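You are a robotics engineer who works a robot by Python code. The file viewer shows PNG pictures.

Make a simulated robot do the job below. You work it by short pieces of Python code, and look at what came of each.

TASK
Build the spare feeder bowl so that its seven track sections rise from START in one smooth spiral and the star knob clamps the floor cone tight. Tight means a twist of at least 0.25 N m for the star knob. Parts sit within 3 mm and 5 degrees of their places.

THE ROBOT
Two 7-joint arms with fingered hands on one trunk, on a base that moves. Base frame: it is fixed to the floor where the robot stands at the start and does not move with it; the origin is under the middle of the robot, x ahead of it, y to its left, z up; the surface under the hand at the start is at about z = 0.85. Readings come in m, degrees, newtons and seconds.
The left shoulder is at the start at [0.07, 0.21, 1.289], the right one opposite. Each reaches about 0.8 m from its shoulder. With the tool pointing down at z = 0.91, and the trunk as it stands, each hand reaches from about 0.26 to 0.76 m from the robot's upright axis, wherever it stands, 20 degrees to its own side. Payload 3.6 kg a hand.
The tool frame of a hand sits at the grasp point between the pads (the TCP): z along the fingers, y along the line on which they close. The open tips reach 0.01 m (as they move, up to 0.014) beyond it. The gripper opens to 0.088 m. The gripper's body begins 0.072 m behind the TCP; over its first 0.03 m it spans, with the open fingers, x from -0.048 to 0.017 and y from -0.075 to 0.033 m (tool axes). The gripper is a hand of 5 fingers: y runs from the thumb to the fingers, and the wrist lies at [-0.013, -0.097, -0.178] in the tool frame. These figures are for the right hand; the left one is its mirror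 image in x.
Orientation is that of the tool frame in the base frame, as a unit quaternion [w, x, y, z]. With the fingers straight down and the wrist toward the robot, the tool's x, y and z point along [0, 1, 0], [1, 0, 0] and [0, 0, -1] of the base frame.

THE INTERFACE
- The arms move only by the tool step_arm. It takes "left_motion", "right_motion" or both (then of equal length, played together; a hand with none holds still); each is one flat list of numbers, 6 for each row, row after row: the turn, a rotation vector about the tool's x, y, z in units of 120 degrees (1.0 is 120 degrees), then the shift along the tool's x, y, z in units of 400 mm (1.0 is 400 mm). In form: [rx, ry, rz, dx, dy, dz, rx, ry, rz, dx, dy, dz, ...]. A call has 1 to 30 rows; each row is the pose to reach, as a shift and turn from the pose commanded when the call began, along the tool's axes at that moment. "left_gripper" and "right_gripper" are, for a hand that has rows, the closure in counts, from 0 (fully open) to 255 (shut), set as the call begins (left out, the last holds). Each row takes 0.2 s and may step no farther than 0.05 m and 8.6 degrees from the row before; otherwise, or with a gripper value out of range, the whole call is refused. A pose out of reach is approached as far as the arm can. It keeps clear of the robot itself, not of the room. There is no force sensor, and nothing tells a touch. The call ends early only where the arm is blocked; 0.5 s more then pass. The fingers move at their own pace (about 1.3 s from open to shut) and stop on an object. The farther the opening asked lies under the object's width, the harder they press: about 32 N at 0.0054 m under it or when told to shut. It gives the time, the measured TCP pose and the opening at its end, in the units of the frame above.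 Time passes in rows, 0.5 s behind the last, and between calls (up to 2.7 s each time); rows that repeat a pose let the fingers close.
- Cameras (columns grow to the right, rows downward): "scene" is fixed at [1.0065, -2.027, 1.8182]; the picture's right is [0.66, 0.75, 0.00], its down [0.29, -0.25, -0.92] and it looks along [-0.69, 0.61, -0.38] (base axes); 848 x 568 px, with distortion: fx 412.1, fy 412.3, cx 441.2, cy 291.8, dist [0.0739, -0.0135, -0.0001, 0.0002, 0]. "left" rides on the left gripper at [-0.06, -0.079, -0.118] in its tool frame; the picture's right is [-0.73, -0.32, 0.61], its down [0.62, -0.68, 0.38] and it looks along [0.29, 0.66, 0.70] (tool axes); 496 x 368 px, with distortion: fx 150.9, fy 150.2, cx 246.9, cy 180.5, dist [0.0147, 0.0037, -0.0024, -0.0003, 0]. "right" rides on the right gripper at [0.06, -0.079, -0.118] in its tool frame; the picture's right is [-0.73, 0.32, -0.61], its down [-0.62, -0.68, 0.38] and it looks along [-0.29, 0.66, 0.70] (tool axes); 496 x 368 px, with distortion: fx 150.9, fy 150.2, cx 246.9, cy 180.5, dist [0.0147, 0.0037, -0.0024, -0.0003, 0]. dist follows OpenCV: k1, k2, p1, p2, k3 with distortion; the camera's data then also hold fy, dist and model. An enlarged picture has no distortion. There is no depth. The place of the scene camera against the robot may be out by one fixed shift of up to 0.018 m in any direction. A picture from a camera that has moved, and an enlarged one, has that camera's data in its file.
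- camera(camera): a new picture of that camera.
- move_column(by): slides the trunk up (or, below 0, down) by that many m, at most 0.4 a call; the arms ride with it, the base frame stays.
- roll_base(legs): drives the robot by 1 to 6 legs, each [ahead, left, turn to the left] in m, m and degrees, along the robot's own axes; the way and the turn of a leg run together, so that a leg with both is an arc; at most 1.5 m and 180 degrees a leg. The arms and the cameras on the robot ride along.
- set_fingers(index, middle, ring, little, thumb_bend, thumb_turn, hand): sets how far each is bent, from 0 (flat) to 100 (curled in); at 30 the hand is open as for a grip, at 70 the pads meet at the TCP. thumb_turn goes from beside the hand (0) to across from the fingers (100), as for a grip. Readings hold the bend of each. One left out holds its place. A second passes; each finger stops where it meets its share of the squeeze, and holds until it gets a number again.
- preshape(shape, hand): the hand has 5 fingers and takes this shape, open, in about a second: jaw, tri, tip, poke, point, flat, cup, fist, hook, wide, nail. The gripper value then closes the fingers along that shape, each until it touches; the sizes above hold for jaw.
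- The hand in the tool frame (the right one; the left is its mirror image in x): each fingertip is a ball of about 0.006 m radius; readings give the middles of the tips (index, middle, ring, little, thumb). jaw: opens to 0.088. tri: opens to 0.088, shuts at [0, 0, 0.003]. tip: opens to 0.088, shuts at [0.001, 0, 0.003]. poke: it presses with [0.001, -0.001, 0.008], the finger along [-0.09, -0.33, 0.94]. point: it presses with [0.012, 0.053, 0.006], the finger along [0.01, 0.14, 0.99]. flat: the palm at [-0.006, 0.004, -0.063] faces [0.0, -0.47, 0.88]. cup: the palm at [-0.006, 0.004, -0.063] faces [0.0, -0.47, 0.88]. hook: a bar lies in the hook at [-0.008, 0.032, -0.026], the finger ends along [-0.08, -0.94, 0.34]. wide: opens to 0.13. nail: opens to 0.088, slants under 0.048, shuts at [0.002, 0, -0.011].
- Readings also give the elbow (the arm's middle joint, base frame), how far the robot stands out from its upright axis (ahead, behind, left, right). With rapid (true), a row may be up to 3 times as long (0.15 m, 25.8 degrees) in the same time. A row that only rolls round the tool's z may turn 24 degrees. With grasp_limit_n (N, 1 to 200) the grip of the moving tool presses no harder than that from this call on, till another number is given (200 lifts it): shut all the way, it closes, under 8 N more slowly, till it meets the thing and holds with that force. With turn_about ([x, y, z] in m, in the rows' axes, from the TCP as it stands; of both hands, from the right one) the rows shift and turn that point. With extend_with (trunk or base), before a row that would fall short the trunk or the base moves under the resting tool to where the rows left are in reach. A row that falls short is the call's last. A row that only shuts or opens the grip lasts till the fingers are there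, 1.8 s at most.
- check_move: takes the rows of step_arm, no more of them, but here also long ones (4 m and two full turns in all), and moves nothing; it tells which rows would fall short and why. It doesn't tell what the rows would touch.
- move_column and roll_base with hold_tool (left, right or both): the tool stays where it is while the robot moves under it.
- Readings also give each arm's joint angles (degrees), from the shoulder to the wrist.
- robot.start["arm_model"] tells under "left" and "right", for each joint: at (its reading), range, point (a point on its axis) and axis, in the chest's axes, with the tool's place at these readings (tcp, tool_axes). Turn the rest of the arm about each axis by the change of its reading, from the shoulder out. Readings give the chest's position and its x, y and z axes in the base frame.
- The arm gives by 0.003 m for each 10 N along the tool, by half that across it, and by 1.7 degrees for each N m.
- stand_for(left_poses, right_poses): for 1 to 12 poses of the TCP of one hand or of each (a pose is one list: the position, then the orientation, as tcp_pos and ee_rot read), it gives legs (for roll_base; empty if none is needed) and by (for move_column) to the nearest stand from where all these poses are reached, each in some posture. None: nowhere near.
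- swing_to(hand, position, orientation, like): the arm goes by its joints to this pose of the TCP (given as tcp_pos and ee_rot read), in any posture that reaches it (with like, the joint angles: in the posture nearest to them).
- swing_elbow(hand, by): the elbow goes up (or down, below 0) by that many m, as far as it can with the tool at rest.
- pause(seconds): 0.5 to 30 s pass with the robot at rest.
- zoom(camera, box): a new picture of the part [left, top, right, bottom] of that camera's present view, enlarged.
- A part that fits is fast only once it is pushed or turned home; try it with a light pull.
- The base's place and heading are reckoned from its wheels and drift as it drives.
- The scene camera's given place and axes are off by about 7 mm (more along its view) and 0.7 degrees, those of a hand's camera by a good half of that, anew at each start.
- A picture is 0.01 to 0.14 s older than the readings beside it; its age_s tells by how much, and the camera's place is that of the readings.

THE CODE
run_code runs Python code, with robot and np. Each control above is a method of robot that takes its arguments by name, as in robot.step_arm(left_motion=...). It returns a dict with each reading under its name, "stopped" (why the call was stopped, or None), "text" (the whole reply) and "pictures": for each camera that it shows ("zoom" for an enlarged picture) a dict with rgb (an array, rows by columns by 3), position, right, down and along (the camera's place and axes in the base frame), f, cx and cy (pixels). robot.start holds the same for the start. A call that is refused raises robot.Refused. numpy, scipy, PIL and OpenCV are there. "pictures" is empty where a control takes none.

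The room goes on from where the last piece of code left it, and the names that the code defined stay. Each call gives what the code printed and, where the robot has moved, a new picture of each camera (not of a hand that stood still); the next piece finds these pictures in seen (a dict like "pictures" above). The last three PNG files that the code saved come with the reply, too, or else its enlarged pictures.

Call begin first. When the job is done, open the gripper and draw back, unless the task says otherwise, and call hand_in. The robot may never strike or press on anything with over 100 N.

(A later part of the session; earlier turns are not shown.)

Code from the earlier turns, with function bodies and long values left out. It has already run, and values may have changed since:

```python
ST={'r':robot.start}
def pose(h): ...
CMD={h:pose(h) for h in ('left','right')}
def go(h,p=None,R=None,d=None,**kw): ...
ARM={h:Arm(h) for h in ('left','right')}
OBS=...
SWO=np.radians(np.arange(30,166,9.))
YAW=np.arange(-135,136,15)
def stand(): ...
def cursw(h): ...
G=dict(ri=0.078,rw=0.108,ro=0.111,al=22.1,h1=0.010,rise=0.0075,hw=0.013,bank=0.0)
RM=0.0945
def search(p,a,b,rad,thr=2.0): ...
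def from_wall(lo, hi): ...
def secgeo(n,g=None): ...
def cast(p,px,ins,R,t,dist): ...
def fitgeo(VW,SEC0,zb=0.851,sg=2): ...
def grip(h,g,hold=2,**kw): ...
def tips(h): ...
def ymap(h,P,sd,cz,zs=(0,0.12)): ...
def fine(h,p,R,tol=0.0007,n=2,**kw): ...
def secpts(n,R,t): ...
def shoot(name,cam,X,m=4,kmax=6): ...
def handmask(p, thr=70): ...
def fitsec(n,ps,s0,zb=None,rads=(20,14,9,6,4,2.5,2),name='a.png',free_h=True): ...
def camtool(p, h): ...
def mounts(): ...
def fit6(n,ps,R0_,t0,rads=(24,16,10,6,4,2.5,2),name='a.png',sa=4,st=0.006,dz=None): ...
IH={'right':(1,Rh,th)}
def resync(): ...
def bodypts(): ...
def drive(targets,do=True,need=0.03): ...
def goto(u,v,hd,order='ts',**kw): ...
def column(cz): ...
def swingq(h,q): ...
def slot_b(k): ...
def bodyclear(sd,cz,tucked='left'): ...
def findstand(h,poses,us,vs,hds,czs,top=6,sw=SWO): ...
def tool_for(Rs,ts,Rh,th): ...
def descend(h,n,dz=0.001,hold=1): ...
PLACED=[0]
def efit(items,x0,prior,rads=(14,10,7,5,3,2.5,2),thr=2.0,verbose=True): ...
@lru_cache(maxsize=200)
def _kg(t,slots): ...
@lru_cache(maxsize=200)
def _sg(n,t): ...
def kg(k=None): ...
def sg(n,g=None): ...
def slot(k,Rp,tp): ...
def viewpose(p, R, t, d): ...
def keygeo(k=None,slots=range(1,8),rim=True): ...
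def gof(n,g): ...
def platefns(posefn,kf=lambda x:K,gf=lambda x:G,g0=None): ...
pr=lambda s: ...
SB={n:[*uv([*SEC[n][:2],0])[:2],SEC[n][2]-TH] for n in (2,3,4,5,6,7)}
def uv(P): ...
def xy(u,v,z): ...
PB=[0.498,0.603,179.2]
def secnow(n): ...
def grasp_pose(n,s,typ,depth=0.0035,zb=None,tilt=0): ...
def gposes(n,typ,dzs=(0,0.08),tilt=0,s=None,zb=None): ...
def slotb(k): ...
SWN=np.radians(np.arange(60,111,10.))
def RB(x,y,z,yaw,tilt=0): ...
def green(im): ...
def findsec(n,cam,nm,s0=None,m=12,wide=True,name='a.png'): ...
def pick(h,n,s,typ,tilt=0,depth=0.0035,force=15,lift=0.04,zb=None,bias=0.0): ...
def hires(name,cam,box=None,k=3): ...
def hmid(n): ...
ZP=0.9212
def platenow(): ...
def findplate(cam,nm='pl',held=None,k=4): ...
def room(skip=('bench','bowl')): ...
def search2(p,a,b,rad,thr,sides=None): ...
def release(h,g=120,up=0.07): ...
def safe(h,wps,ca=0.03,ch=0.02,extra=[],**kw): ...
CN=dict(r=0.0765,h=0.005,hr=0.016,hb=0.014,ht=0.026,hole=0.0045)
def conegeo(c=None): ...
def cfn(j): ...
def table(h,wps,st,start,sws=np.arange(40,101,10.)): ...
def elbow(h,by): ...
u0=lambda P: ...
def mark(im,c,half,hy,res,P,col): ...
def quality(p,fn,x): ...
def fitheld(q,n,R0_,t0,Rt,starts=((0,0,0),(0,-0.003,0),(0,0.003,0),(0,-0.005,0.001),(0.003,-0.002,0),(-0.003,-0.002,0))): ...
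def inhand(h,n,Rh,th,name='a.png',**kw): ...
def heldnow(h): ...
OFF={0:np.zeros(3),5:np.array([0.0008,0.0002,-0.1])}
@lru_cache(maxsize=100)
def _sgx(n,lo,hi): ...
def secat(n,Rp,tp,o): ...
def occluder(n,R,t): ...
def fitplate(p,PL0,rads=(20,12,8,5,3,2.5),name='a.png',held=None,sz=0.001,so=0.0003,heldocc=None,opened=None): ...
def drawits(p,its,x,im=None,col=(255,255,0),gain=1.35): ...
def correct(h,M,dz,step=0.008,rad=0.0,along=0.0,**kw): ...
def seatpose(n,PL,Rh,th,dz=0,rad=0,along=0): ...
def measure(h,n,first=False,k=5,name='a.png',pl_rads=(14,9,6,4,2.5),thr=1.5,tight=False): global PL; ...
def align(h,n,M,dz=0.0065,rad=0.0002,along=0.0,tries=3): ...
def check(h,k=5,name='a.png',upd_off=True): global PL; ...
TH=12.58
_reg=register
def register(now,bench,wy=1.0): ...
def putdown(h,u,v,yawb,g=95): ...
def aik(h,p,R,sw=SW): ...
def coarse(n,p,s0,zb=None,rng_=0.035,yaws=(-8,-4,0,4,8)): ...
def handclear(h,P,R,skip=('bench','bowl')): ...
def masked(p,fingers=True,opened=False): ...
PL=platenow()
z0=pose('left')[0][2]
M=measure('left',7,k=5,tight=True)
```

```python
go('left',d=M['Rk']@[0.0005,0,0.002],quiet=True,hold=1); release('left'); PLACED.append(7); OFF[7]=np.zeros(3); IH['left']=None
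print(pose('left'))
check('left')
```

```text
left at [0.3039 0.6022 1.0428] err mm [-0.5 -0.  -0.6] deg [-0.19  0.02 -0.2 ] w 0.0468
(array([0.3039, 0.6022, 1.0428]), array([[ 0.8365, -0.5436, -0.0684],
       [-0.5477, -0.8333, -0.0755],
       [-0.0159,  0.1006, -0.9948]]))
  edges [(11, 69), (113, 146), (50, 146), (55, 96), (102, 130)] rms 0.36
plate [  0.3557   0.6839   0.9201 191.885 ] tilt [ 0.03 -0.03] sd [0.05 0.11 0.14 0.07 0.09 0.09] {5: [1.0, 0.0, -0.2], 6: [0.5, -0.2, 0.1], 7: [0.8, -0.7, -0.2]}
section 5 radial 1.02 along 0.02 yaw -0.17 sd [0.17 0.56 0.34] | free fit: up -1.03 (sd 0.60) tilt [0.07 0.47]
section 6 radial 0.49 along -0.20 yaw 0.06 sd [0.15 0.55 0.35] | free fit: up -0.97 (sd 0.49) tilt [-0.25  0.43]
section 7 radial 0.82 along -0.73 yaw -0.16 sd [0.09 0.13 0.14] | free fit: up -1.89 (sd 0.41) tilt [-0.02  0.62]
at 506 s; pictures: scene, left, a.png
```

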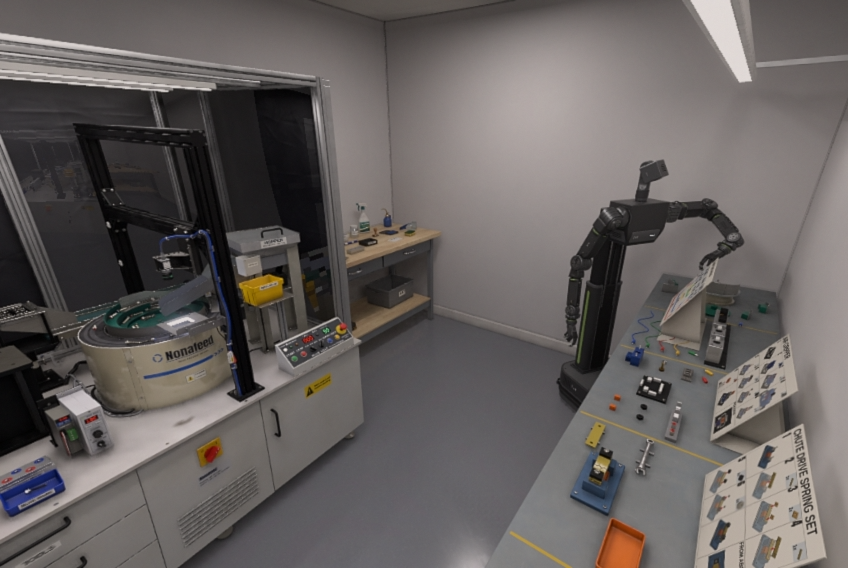

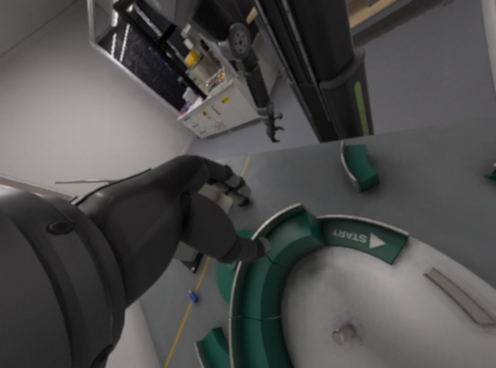

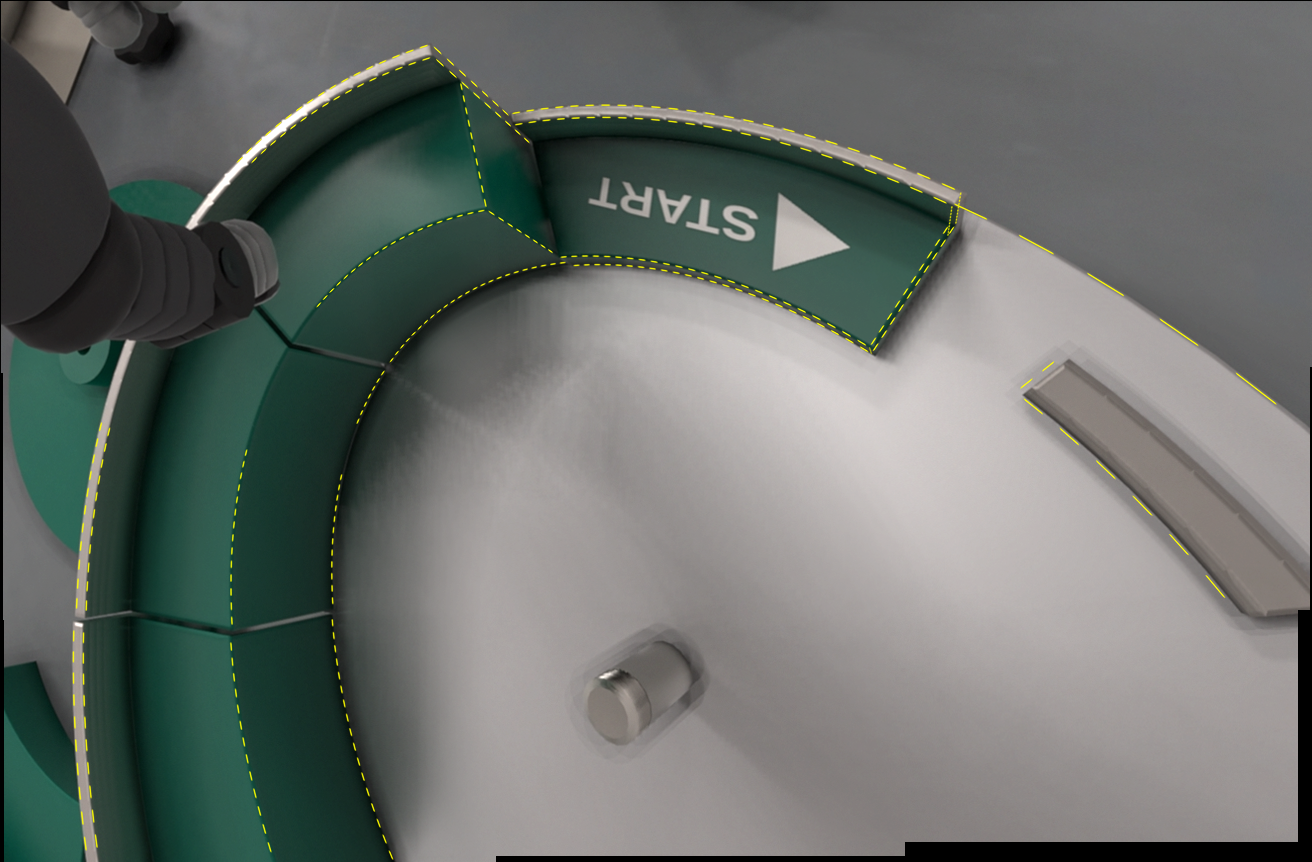

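```python
import inspect
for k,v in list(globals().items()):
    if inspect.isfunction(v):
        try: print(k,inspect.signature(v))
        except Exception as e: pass
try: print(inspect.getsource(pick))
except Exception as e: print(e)
print(SB, stand(), PL, PB)
```

```text
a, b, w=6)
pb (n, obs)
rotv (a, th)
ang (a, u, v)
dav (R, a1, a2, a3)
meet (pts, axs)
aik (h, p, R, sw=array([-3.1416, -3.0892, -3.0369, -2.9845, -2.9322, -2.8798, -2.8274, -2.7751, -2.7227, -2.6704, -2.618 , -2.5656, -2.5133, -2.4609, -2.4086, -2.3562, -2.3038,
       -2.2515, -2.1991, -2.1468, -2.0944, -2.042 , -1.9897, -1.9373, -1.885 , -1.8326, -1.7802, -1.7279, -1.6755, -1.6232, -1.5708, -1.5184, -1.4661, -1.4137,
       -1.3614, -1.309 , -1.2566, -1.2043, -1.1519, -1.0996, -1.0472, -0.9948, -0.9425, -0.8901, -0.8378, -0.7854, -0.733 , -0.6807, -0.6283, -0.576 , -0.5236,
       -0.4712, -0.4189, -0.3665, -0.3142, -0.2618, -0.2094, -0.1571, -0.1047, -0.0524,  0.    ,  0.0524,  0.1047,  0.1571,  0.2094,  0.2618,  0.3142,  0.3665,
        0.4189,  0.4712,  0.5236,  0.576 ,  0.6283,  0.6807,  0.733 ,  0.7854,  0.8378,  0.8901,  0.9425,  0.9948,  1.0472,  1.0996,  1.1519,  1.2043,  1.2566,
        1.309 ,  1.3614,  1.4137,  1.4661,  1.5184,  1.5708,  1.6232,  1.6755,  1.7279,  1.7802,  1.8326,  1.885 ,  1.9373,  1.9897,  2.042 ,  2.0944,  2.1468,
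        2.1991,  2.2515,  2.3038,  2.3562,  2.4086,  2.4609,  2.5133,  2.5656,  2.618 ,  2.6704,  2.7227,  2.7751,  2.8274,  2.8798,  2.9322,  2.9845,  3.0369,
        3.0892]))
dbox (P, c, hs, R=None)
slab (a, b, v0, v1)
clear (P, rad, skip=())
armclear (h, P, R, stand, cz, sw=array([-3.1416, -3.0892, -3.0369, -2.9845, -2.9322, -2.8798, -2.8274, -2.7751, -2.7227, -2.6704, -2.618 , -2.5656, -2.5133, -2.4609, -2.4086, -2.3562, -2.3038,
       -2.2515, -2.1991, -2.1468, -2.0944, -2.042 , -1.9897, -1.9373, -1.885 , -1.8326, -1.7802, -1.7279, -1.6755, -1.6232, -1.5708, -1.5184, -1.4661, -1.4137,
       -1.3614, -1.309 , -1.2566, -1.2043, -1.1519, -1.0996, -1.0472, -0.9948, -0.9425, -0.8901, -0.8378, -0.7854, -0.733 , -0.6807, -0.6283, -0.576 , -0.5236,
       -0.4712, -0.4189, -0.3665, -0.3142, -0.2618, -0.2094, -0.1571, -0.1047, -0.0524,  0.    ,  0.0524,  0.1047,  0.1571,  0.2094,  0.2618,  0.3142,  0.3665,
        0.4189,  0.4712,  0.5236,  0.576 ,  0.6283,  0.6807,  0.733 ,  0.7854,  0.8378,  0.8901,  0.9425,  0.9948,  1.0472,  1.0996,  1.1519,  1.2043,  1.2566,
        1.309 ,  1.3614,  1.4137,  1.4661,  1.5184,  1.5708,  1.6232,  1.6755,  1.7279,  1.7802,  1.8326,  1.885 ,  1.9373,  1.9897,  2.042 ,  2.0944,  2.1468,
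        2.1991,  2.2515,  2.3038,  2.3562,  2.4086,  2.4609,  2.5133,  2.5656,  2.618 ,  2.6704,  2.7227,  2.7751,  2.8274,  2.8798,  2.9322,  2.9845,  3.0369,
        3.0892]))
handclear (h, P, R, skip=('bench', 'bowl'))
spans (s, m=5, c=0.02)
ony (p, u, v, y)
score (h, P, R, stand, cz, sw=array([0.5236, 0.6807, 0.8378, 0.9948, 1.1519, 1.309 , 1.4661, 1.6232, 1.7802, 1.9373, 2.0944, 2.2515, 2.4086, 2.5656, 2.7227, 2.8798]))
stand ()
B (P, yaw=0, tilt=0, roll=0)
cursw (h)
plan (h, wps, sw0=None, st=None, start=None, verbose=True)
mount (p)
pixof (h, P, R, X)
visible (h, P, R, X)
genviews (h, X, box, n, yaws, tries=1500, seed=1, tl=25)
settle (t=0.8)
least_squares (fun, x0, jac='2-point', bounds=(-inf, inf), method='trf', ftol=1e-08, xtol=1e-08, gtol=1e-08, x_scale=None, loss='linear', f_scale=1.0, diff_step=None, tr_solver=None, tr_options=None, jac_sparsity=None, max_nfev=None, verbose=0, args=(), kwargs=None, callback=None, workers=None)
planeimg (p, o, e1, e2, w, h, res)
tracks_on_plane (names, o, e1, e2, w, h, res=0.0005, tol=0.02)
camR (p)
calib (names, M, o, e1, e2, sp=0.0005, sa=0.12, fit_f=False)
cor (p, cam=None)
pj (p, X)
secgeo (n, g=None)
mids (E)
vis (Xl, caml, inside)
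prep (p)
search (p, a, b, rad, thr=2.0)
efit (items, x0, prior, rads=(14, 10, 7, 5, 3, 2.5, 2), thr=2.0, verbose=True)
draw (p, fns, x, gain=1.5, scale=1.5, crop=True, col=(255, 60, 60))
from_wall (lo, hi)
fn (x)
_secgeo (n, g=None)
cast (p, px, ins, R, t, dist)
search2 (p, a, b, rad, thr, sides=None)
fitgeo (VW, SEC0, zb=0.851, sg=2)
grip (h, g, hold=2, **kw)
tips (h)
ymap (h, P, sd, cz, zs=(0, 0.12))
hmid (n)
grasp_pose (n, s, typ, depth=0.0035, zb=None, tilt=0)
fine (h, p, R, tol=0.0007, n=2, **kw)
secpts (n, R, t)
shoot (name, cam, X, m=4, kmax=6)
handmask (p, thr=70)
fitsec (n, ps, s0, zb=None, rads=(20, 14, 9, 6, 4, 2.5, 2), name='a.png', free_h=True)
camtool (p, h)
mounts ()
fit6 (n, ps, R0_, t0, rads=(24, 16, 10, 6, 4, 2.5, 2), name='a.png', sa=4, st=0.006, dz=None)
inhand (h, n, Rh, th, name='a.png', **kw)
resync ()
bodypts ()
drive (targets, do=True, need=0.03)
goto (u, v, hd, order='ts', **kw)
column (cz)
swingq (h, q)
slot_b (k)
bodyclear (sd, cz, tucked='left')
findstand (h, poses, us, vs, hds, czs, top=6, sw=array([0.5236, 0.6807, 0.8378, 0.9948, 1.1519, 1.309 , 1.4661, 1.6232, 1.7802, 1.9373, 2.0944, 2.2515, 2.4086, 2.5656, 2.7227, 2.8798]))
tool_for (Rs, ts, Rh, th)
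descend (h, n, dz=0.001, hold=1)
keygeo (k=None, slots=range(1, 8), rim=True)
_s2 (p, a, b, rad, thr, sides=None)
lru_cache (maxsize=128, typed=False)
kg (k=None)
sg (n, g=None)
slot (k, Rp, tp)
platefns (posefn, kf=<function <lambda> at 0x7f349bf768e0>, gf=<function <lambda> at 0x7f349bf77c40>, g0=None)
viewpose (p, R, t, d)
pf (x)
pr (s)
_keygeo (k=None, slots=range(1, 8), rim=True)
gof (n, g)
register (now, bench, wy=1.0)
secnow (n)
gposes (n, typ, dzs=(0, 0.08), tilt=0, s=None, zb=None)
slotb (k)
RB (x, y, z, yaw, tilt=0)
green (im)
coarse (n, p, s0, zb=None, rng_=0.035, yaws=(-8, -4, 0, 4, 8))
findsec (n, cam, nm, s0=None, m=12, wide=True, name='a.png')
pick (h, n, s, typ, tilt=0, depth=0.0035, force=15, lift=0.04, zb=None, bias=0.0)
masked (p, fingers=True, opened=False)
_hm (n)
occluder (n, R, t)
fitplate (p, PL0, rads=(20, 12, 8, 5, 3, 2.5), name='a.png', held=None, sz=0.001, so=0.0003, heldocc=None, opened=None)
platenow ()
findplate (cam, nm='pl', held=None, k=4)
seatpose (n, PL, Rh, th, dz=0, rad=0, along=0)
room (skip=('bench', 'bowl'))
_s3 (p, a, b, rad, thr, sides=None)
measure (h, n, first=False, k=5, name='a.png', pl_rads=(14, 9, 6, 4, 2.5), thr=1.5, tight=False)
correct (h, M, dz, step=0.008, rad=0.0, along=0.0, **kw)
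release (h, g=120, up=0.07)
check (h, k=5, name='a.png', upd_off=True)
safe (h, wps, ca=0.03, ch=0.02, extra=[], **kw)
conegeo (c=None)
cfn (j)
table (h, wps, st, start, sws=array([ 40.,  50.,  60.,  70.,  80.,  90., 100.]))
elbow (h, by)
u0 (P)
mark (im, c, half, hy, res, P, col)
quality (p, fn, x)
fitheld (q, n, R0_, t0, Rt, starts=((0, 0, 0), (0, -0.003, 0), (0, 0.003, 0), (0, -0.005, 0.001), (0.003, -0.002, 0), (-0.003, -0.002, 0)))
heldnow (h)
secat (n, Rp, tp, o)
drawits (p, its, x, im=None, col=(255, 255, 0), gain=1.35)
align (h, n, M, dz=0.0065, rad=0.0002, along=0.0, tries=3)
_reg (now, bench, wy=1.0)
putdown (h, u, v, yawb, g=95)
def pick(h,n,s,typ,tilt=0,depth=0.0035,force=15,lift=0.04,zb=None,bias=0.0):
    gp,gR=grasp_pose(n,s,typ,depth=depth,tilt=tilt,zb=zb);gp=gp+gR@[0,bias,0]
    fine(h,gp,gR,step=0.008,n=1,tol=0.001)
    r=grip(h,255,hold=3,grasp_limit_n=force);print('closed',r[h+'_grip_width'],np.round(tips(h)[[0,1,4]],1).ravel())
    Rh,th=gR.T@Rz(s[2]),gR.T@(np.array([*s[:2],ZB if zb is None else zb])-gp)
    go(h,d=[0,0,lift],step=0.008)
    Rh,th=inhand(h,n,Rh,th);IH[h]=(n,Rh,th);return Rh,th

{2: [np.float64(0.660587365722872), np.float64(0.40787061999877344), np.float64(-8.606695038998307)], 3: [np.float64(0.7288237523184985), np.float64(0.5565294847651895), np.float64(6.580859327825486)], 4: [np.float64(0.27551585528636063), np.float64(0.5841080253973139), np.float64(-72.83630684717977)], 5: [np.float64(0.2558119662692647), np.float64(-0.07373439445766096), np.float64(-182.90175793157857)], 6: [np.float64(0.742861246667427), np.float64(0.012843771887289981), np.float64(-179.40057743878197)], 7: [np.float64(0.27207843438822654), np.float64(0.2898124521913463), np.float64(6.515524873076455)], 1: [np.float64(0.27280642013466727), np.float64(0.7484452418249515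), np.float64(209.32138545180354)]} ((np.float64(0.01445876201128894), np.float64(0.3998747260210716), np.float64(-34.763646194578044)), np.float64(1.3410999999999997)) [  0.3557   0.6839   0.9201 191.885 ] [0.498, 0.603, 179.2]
at 506 s; pictures: none, as the robot has not moved
```

```python
print(OBS.keys(), G, RM, CN, YAW, SWN, np.degrees(SWO))
print(ST['r']['left_joint angles'], cursw('left'), ARM['left'].rng)
```

```text
dict_keys(['board', 'support', 'sup2', 'ag', 'agsup', 'valve', 'back', 'left', 'bench', 'bowl', 'leg', 'leg2']) {'ri': 0.0772, 'rw': 0.107, 'ro': 0.1101, 'al': 22.1, 'h1': 0.01165, 'rise': 0.007, 'hw': 0.01605, 'bank': 0.0} 0.0945 {'r': 0.0762, 'h': 0.007, 'hr': 0.0152, 'hb': 0.017, 'ht': 0.035, 'hole': 0.0046} [-135 -120 -105  -90  -75  -60  -45  -30  -15    0   15   30   45   60   75   90  105  120  135] [1.0472 1.2217 1.3963 1.5708 1.7453 1.9199] [ 30.  39.  48.  57.  66.  75.  84.  93. 102. 111. 120. 129. 138. 147. 156. 165.]
[78.5, 99.0, -105.4, 116.9, 125.8, -67.2, -100.8] (np.float64(72.0), np.float64(14.14367780158284)) [[ -66.  170.]
 [ -23.  147.]
 [-147.  147.]
 [   2.  144.]
 [-164.  164.]
 [ -81.   81.]
 [-172.  172.]]
at 506 s; pictures: none, as the robot has not moved
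```

```python
print(' '.join(str(y) for y in YAW))
spots={'s1':[0.274,0.75,0.865],'s4':[0.2755,0.584,0.88],'k1':[*slotb(1)[:2],0.935],'k4':[*slotb(4)[:2],0.955],'s2':[0.66,0.408,0.87],'k2':[*slotb(2)[:2],0.94],'s3':[0.729,0.557,0.875],'k3':[*slotb(3)[:2],0.95]}
for sd,cz in [(stand()[0],1.34),(stand()[0],1.29),((-0.05,0.29,-28),1.29),((0.0,0.3,-35),1.29),((-0.05,0.35,-35),1.29)]:
    print(np.round(sd,3),cz)
    for k,P in spots.items(): print('  ',k,ymap('left',P,sd,cz))
```

```text
-135 -120 -105 -90 -75 -60 -45 -30 -15 0 15 30 45 60 75 90 105 120 135
[  0.014   0.4   -34.764] 1.34
   s1 ....+..............
   s4 ...................
   k1 #######+...........
   k4 ++##########+......
   s2 ..++....+###++.....
   k2 +#########++++++...
   s3 .....+++....+++....
   k3 ++############++...
[  0.014   0.4   -34.764] 1.29
   s1 ++++...............
   s4 ...................
   k1 #####++............
   k4 .+##############+..
   s2 .+++....++#+.......
   k2 ++#######+++++#+...
   s3 ....++++....++.....
   k3 .+##############++.
[ -0.05   0.29 -28.  ] 1.29
   s1 +++++++++###++++++.
   s4 ++###++...........+
   k1 ..+#############++.
   k4 ....##########+....
   s2 ........+####+.....
   k2 ....#############+.
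   s3 ............+......
   k3 ....+##########+...
[  0.    0.3 -35. ] 1.29
   s1 ++++....++++++.+...
   s4 ++++...............
   k1 +++##+++++.++++++..
   k4 ...+############+..
   s2 ..++....++##++.....
   k2 ...+######+#######+
   s3 ......++....+++....
   k3 ...+#############+.
[ -0.05   0.35 -35.  ] 1.29
   s1 +++++..+++++.......
   s4 ++#++..............
   k1 .++#####++++++#+...
   k4 ...+###########+...
   s2 ...+....++##++.....
   k2 ...##############+.
   s3 .......+....++.....
   k3 ...+############+..
at 506 s; pictures: none, as the robot has not moved
```

```python
poses=gposes(4,'FO',dzs=(0,0.08,0.2))+gposes(1,'TO',dzs=(0,0.08,0.2))+gposes(4,'FO',s=slotb(4),zb=ZP,dzs=(0,0.1))+gposes(1,'TO',s=slotb(1),zb=ZP,dzs=(0,0.1))
res=findstand('left',poses,[-0.12,-0.08,-0.05,-0.02],[0.22,0.26,0.3,0.34],[-40,-28,-15],[1.25,1.29,1.34],8,SWN)
```

```text
(0.067, -0.12, 0.22, -15, 1.29, [90, 70, 70, 110, 60, 60, 60, 80, 70, 70], 0.32)
   (0.067, -0.12, 0.22, -15, 1.34, [60, 60, 70, 110, 110, 60, 60, 80, 70, 80], 0.32)
   (0.067, -0.12, 0.26, -15, 1.29, [90, 60, 70, 110, 60, 70, 60, 80, 60, 70], 0.32)
   (0.067, -0.12, 0.26, -15, 1.34, [60, 60, 70, 110, 110, 60, 60, 80, 70, 80], 0.32)
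   (0.064, -0.12, 0.22, -15, 1.25, [60, 70, 70, 110, 60, 80, 60, 80, 70, 70], 0.3)
   (0.064, -0.12, 0.26, -15, 1.25, [60, 60, 70, 110, 60, 80, 70, 80, 60, 70], 0.3)
   (0.064, -0.08, 0.22, -15, 1.34, [90, 60, 70, 110, 110, 60, 60, 80, 70, 70], 0.28)
   (0.062, -0.08, 0.26, -15, 1.34, [90, 60, 60, 110, 110, 60, 60, 80, 60, 70], 0.28)
at 506 s; pictures: none, as the robot has not moved
```

```python
p,R=CMD['left']
safe('left',[(p+[0,0,0.05],R),RB(0.274,0.446,1.10,-58)],step=0.04,astep=8)
drive([(-0.10,0.26,stand()[0][2]),(-0.10,0.26,-15)])
print(uv(pose('left')[0]),cursw('left'),room())
```

```text
rows 8 unreach [] sw 56..59 end 59 min margin 20 arm clear 0.080 self 0.283 hand (0.209, 0, 'left')
left at [0.3486 0.689  1.1012] err mm [-1.1 -0.2  1.2] deg [-0.12  0.1   0.06] w 0.0468
   sw (np.float64(81.0), np.float64(18.531096059989466)) [('left', 0.058, [0.26, 0.83, 1.35]), ('back', 0.244, [0.51, 0.7, 1.28])]
legs [[-0.014, -0.181, 0.0], [0.0, 0.0, 19.764]] least room (0.026, 'bowl', [0.41, 0.5, 1.08], [-0.07, 0.3, -34.76])
Traceback (most recent call last):
  File "code121", line 3, in <module>
    drive([(-0.10,0.26,stand()[0][2]),(-0.10,0.26,-15)])
    ~~~~~^^^^^^^^^^^^^^^^^^^^^^^^^^^^^^^^^^^^^^^^^^^^^^^
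  File "code36", line 32, in drive
    assert worst[0]>need
           ^^^^^^^^^^^^^
AssertionError
at 509 s; pictures: scene, left
```

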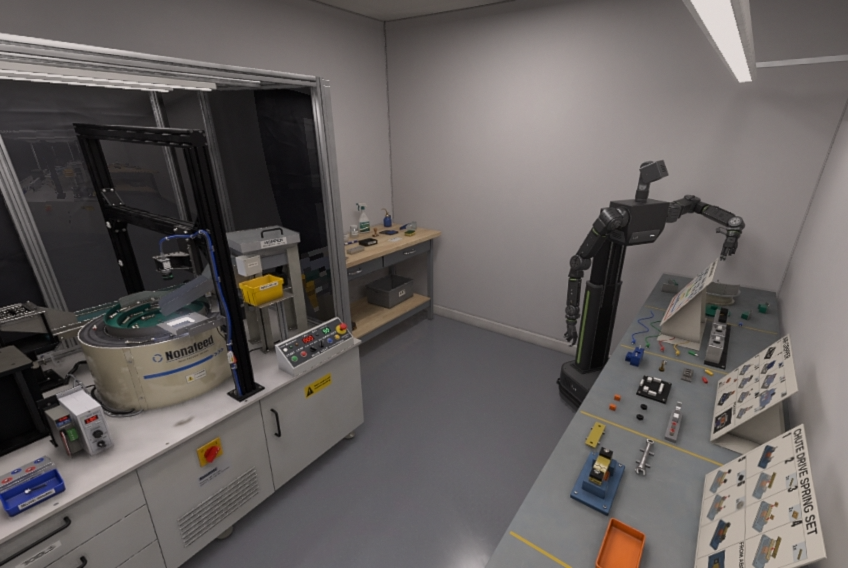

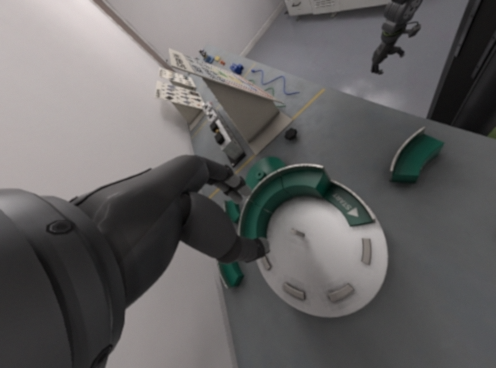

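```python
go('left',d=[0,0,0.02])
drive([(-0.10,0.26,stand()[0][2]),(-0.10,0.26,-15)])
print(uv(pose('left')[0]),cursw('left'),room())
x=findplate('left');PL=x[:4].copy()
```

```text
left at [0.3488 0.689  1.1195] err mm [-0.9 -0.2 -0.5] deg [-0.11 -0.01  0.06] w 0.0468
legs [[-0.014, -0.181, 0.0], [0.0, 0.0, 19.764]] least room (0.045, 'bowl', [0.41, 0.5, 1.1], [-0.07, 0.3, -34.76])
stand [ -0.099   0.26  -14.764] 1.339
[0.2825 0.6166 1.1193] (np.float64(81.0), np.float64(17.325465076452303)) [('left', 0.143, [-0.02, 0.75, 1.35]), ('board', 0.316, [0.29, 0.6, 1.15])]
  edges [(9, 86), (14, 118), (0, 123), (0, 88), (17, 126)] rms 0.42
plate [  0.3698   0.6564   0.9209 193.8456] tilt [-0.01  0.  ] sd [0.53 0.27 0.61 0.42 0.1  0.1 ] {5: [0.8, 0.2, -0.1], 6: [0.1, -0.1, 0.2], 7: [0.8, -0.7, -0.2]}
map: O [ 0.0404 -0.0529  0.    ] TH 14.65 stand [ -0.119   0.312 -16.946]
at 514 s; pictures: scene, right, left, a.png
```

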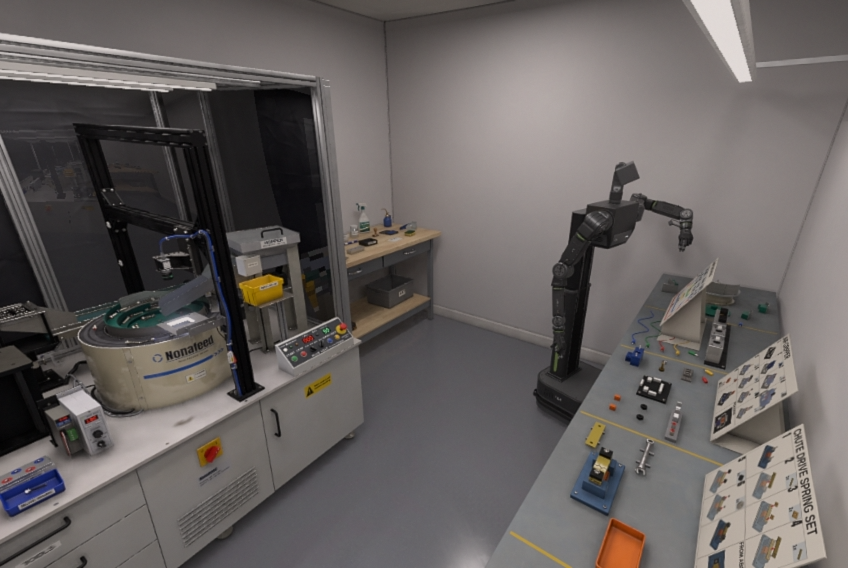

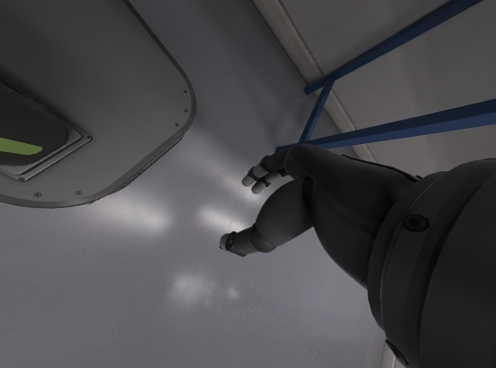

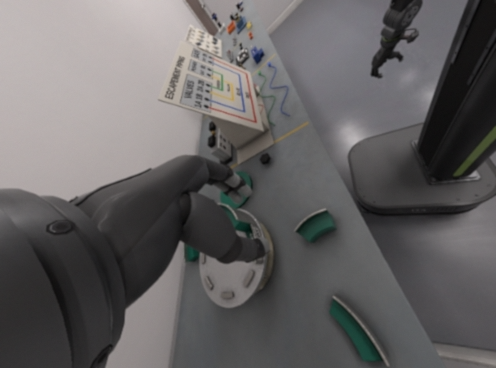

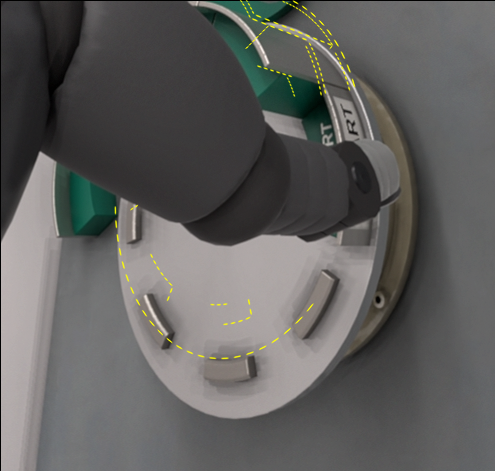

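```python
PL=np.array([0.3557,0.6839,0.9201,191.885]);_reg([PL[0],PL[1],PL[3]],PB)
print(stand())
s4=secnow(4);gp,gR=grasp_pose(4,s4,'FO')
safe('left',[(gp+[0,0,0.12],gR)],step=0.03,grip=90,extra=[(gp,gR)])
x4=findsec(4,'left','s4');print(x4,uv([x4[0],x4[1],0]),x4[2]-TH)
```

```text
map: O [ 0.0023 -0.0137  0.    ] TH 12.68 stand [ -0.101   0.261 -14.985]
((np.float64(-0.10095680334360711), np.float64(0.2612848441634354), np.float64(-14.985)), np.float64(1.3389))
rows 9 unreach [] sw 48..81 end 51 min margin 18 arm clear 0.107 self 0.295 hand (0.207, 0, 'left')
left at [0.1428 0.6189 1.0026] err mm [ 0.4  1.5 -1. ] deg [-0.08 -0.14  0.17] w 0.0568
   sw (np.float64(66.0), np.float64(29.60286496272596)) [('left', 0.139, [0.02, 0.75, 1.34]), ('board', 0.271, [0.29, 0.57, 1.03])]
  edges [(168, 170)] rms 0.32
sec 4 [  0.1428   0.6177 -60.6897] uv [0.2758 0.5852] yaw_b -73.4 z 0.8512 dh -0.2 mm sd [0.09 0.05 0.07 0.36 0.23]
a.png cell 514 429
[  0.1428   0.6177 -60.6897   0.8512  -0.0002] [0.2758 0.5852 0.    ] -73.37469461392854
at 516 s; pictures: scene, left, a.png
```

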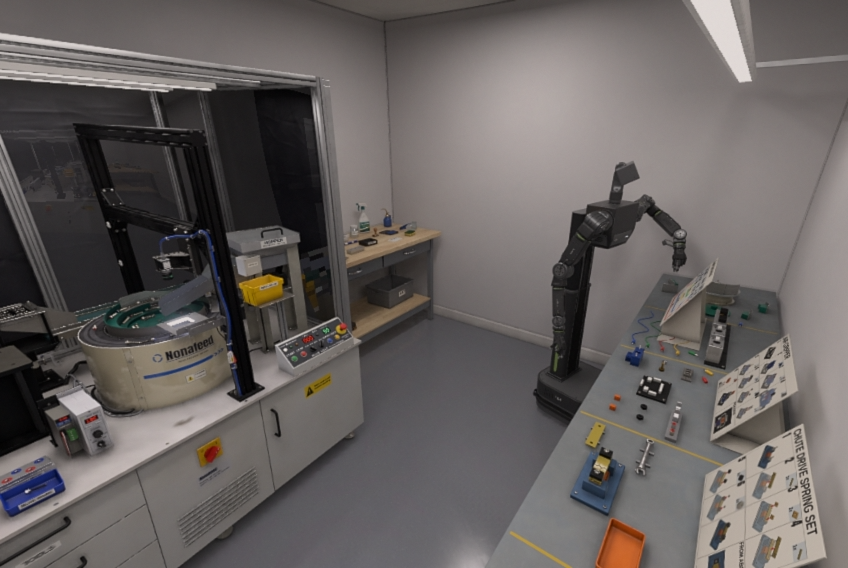

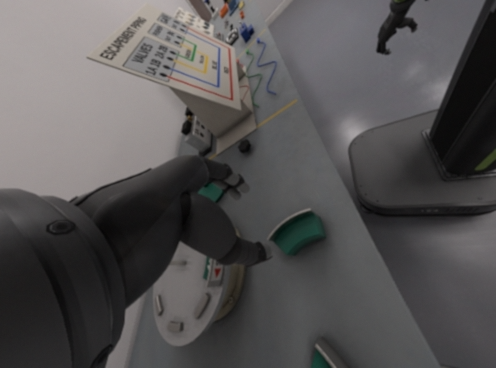

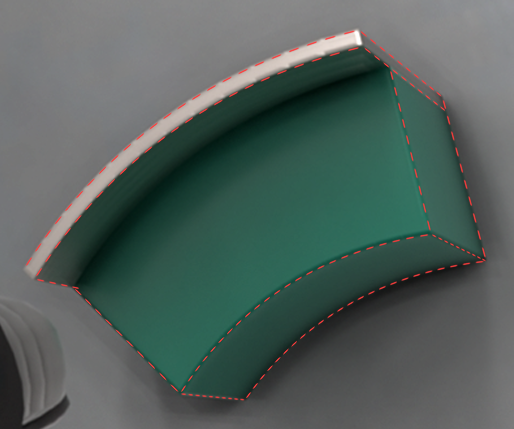

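```python
gp,gR=grasp_pose(4,x4,'FO',depth=0.0045)
fine('left',gp+[0,0,0.04],gR,step=0.02,n=1)
x4=findsec(4,'left','s4',s0=x4[:3],wide=False,name='b.png')
pick('left',4,x4,'FO',depth=0.0045,force=18,lift=0.04)
```

```text
left at [0.1412 0.6174 0.9234] uv [0.2741 0.5852 0.9234] err mm [-1.2 -1.1  0.7] deg [-0.22 -0.06 -0.35] sw (np.float64(51.0), np.float64(19.482636281941268)) w 0.0568
  edges [(141, 169)] rms 0.29
sec 4 [  0.1428   0.6175 -60.8005] uv [0.2757 0.585 ] yaw_b -73.5 z 0.8513 dh 0.0 mm sd [0.1  0.07 0.07 0.33 0.19]
b.png cell 646 567
left at [0.1431 0.6178 0.8826] uv [0.2761 0.5852 0.8826] err mm [ 0.8 -0.5 -0. ] deg [ 0.08  0.14 -0.02] sw (np.float64(42.0), np.float64(4.2963440731991795)) w 0.0568
closed 0.0248 [ -6.9  18.1   2.3   7.4  18.1   2.6  -0.1 -21.2   2.3]
left at [0.1426 0.619  0.9232] err mm [-0.1  0.5  0.5] deg [ 0.25  0.42 -0.14] w 0.0241
  quality 67
in hand t mm [ 0.2 -1.4 30.2] shift [ 0.2 -2.3 -1.5] turn (tool xyz) [ 0.04 -1.34 -0.23] section tilt 1.27
at 528 s; pictures: scene, left, b.png, a.png
```

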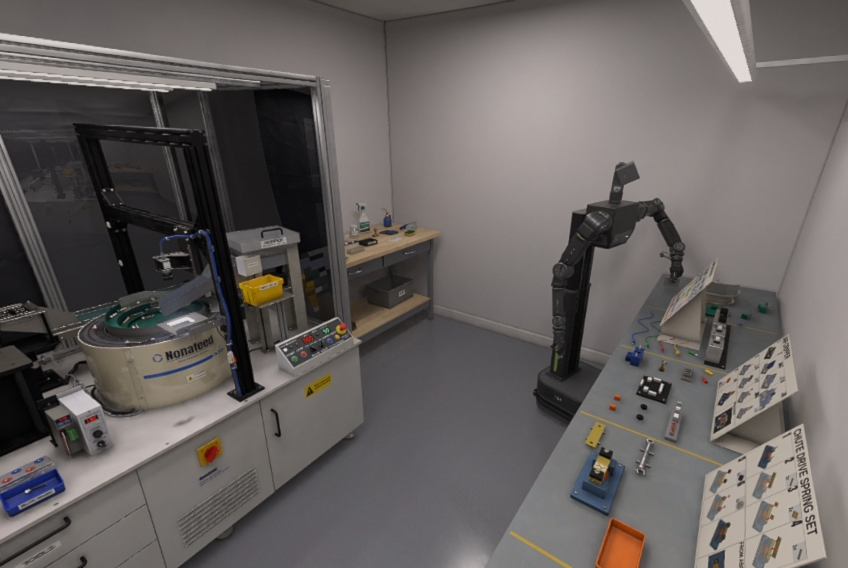

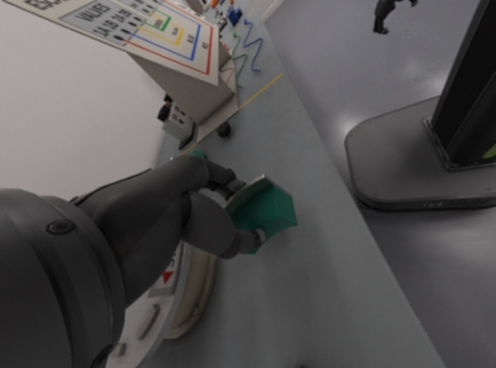

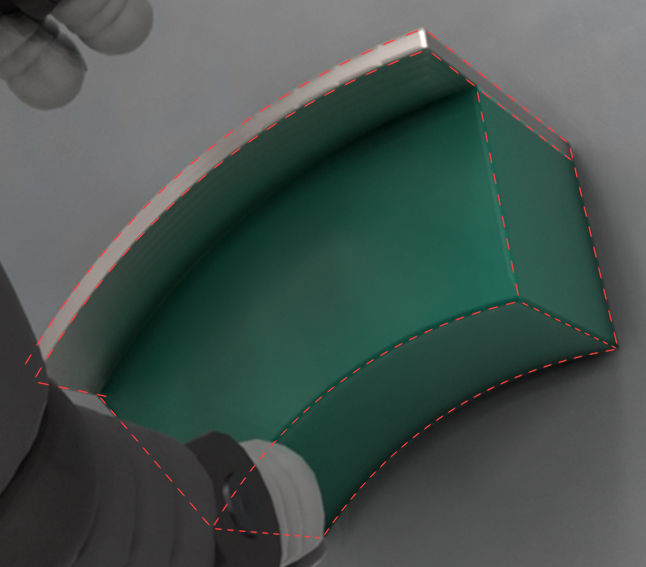

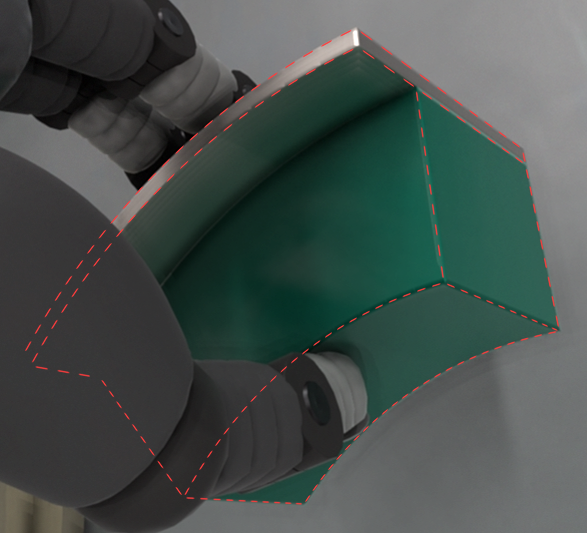

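```python
h='left';_,Rh,th=IH[h]
p1,R1=seatpose(4,PL,Rh,th,dz=0.11,along=0.004);p,R=CMD[h]
safe(h,[([p[0],p[1],p1[2]],R),(p1,R1)],step=0.025,astep=6,extra=[seatpose(4,PL,Rh,th)])
M=measure(h,4,first=True,pl_rads=(24,16,10,6,4,2.5))
```

```text
rows 20 unreach [] sw 24..54 end 48 min margin -6 arm clear 0.083 self 0.260 hand (0.155, 12, 'back')
left at [0.4493 0.7077 1.0574] err mm [ 0.4  1.  -2.9] deg [-0.22  0.2   0.11] w 0.0234
   sw (np.float64(87.0), np.float64(36.10160403767884)) [('back', 0.148, [0.61, 0.62, 1.09]), ('left', 0.213, [0.21, 0.68, 1.3])]
  quality 63
piece moved in hand mm [ 0.4 -0.1  0.3] deg [-0.28  2.29  2.3 ] sd [0.06 0.08 0.21 0.14 0.16 0.09]
  edges [(46, 68), (0, 111), (111, 118), (60, 96), (9, 115)] rms 0.27
plate [  0.3565   0.68     0.9214 191.4087] tilt [-0.11 -0.16] sd [0.09 0.09 0.17 0.07 0.06 0.07] {5: [0.4, -0.1, -0.1], 6: [0.2, -0.1, 0.2], 7: [0.7, -0.8, -0.0]}
>>> OFF its place: radial 1.19 along 8.80 up 104.97 mm turn [ 2.36 -0.01 -1.81]
at 533 s; pictures: scene, left, a.png
```

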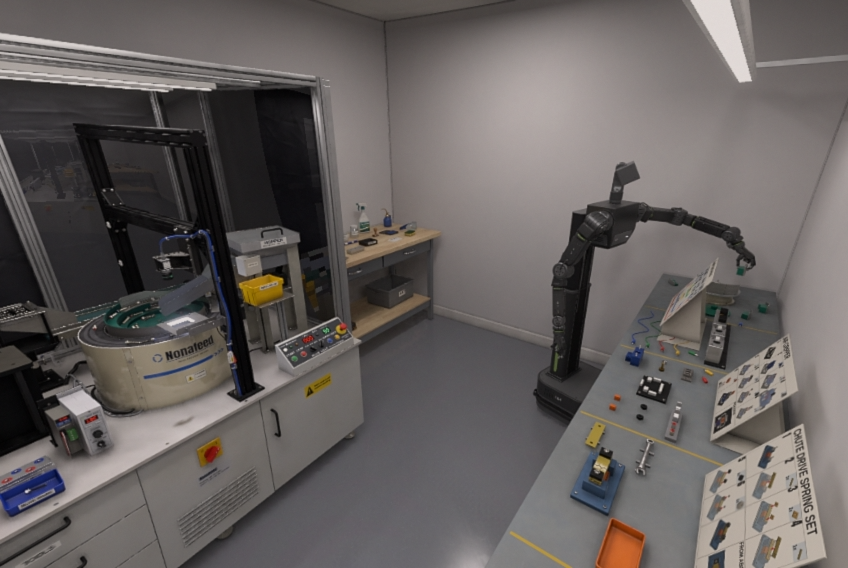

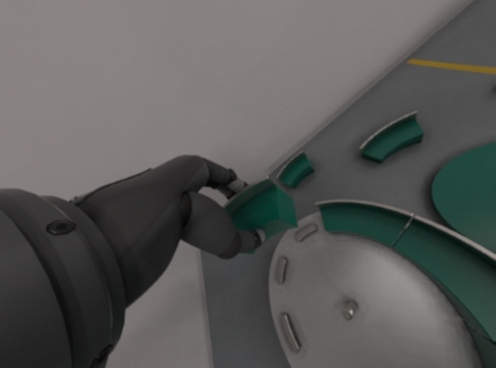

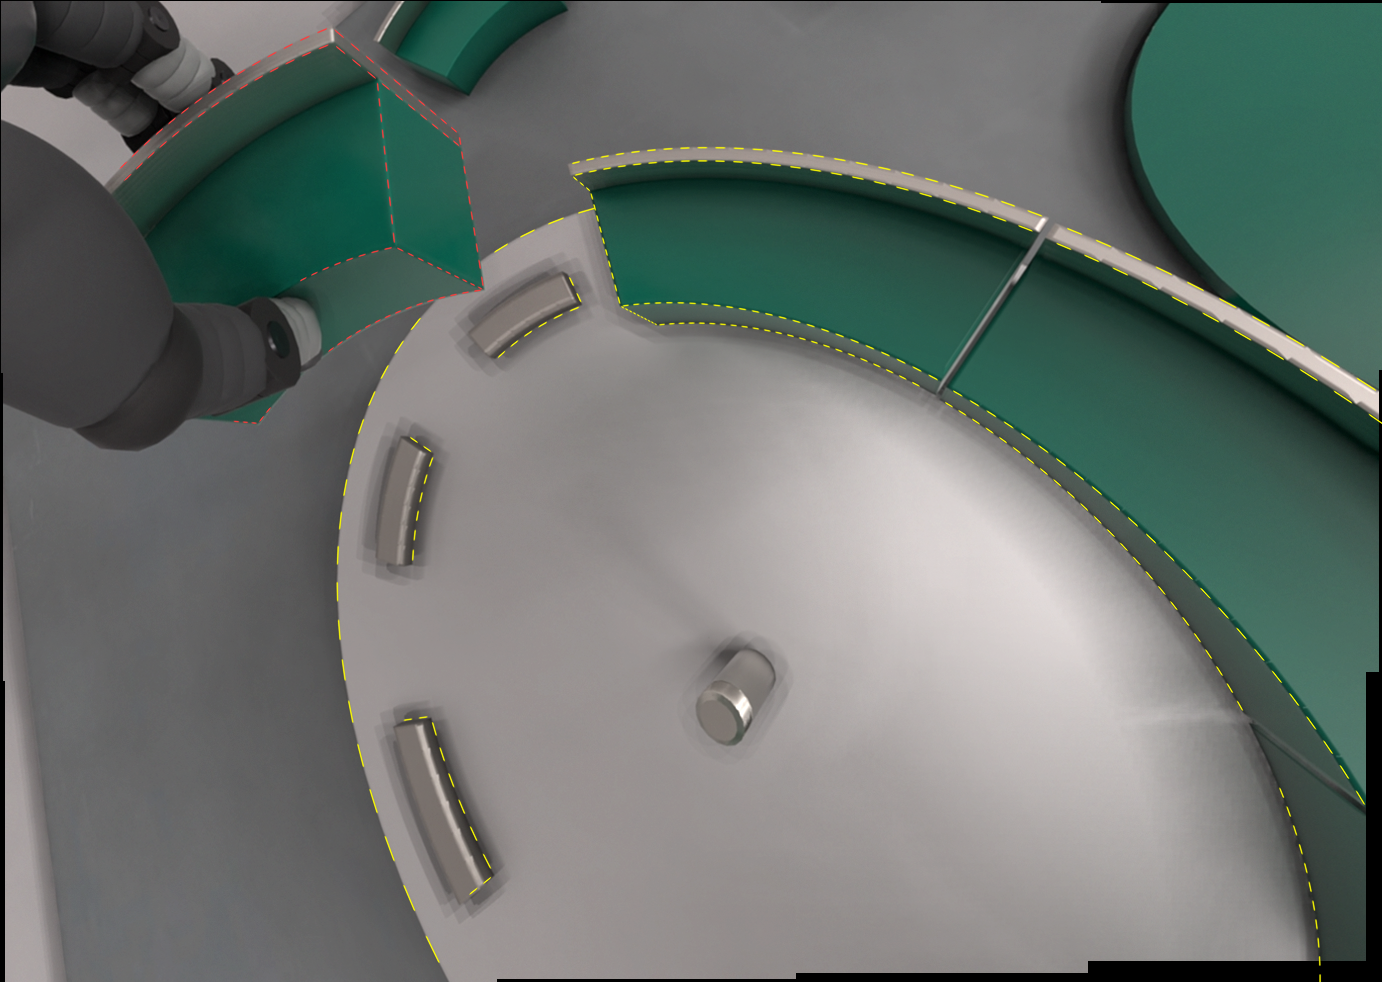

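```python
correct(h,M,0.07,along=0.004,step=0.01);M=measure(h,4,name='b.png')
correct(h,M,0.011,along=0.003,step=0.008);M=measure(h,4,tight=True,k=6)
```

```text
edges [(111, 169)] rms 0.33
piece moved in hand mm [0.3 0.  0.2] deg [ 0.02  0.22 -2.97] sd [0.05 0.08 0.21 0.12 0.17 0.09]
  edges [(38, 59), (0, 116), (109, 119), (58, 96), (3, 118)] rms 0.30
plate [  0.357    0.681    0.9222 191.3829] tilt [-0.06 -0.1 ] sd [0.1  0.09 0.15 0.07 0.06 0.07] {5: [0.4, -0.0, -0.1], 6: [0.1, -0.1, 0.2], 7: [0.7, -0.8, -0.1]}
>>> OFF its place: radial -0.02 along 3.55 up 71.76 mm turn [0.48 0.15 2.75]
  edges [(92, 155)] rms 0.42
piece moved in hand mm [ 0.4 -0.  -0.2] deg [0.07 0.18 1.31] sd [0.05 0.12 0.17 0.11 0.14 0.09]
  edges [(22, 50), (0, 112), (90, 119), (36, 96), (0, 116)] rms 0.37
plate [  0.3564   0.6823   0.9228 191.2664] tilt [-0.16 -0.1 ] sd [0.11 0.11 0.07 0.07 0.05 0.07] {5: [0.6, 0.2, -0.1], 6: [0.0, 0.0, -0.0], 7: [0.8, -0.7, -0.2]}
>>> OFF its place: radial -0.73 along 2.51 up 10.80 mm turn [ 0.28 -0.01 -0.87]
at 539 s; pictures: scene, left, b.png, a.png
```

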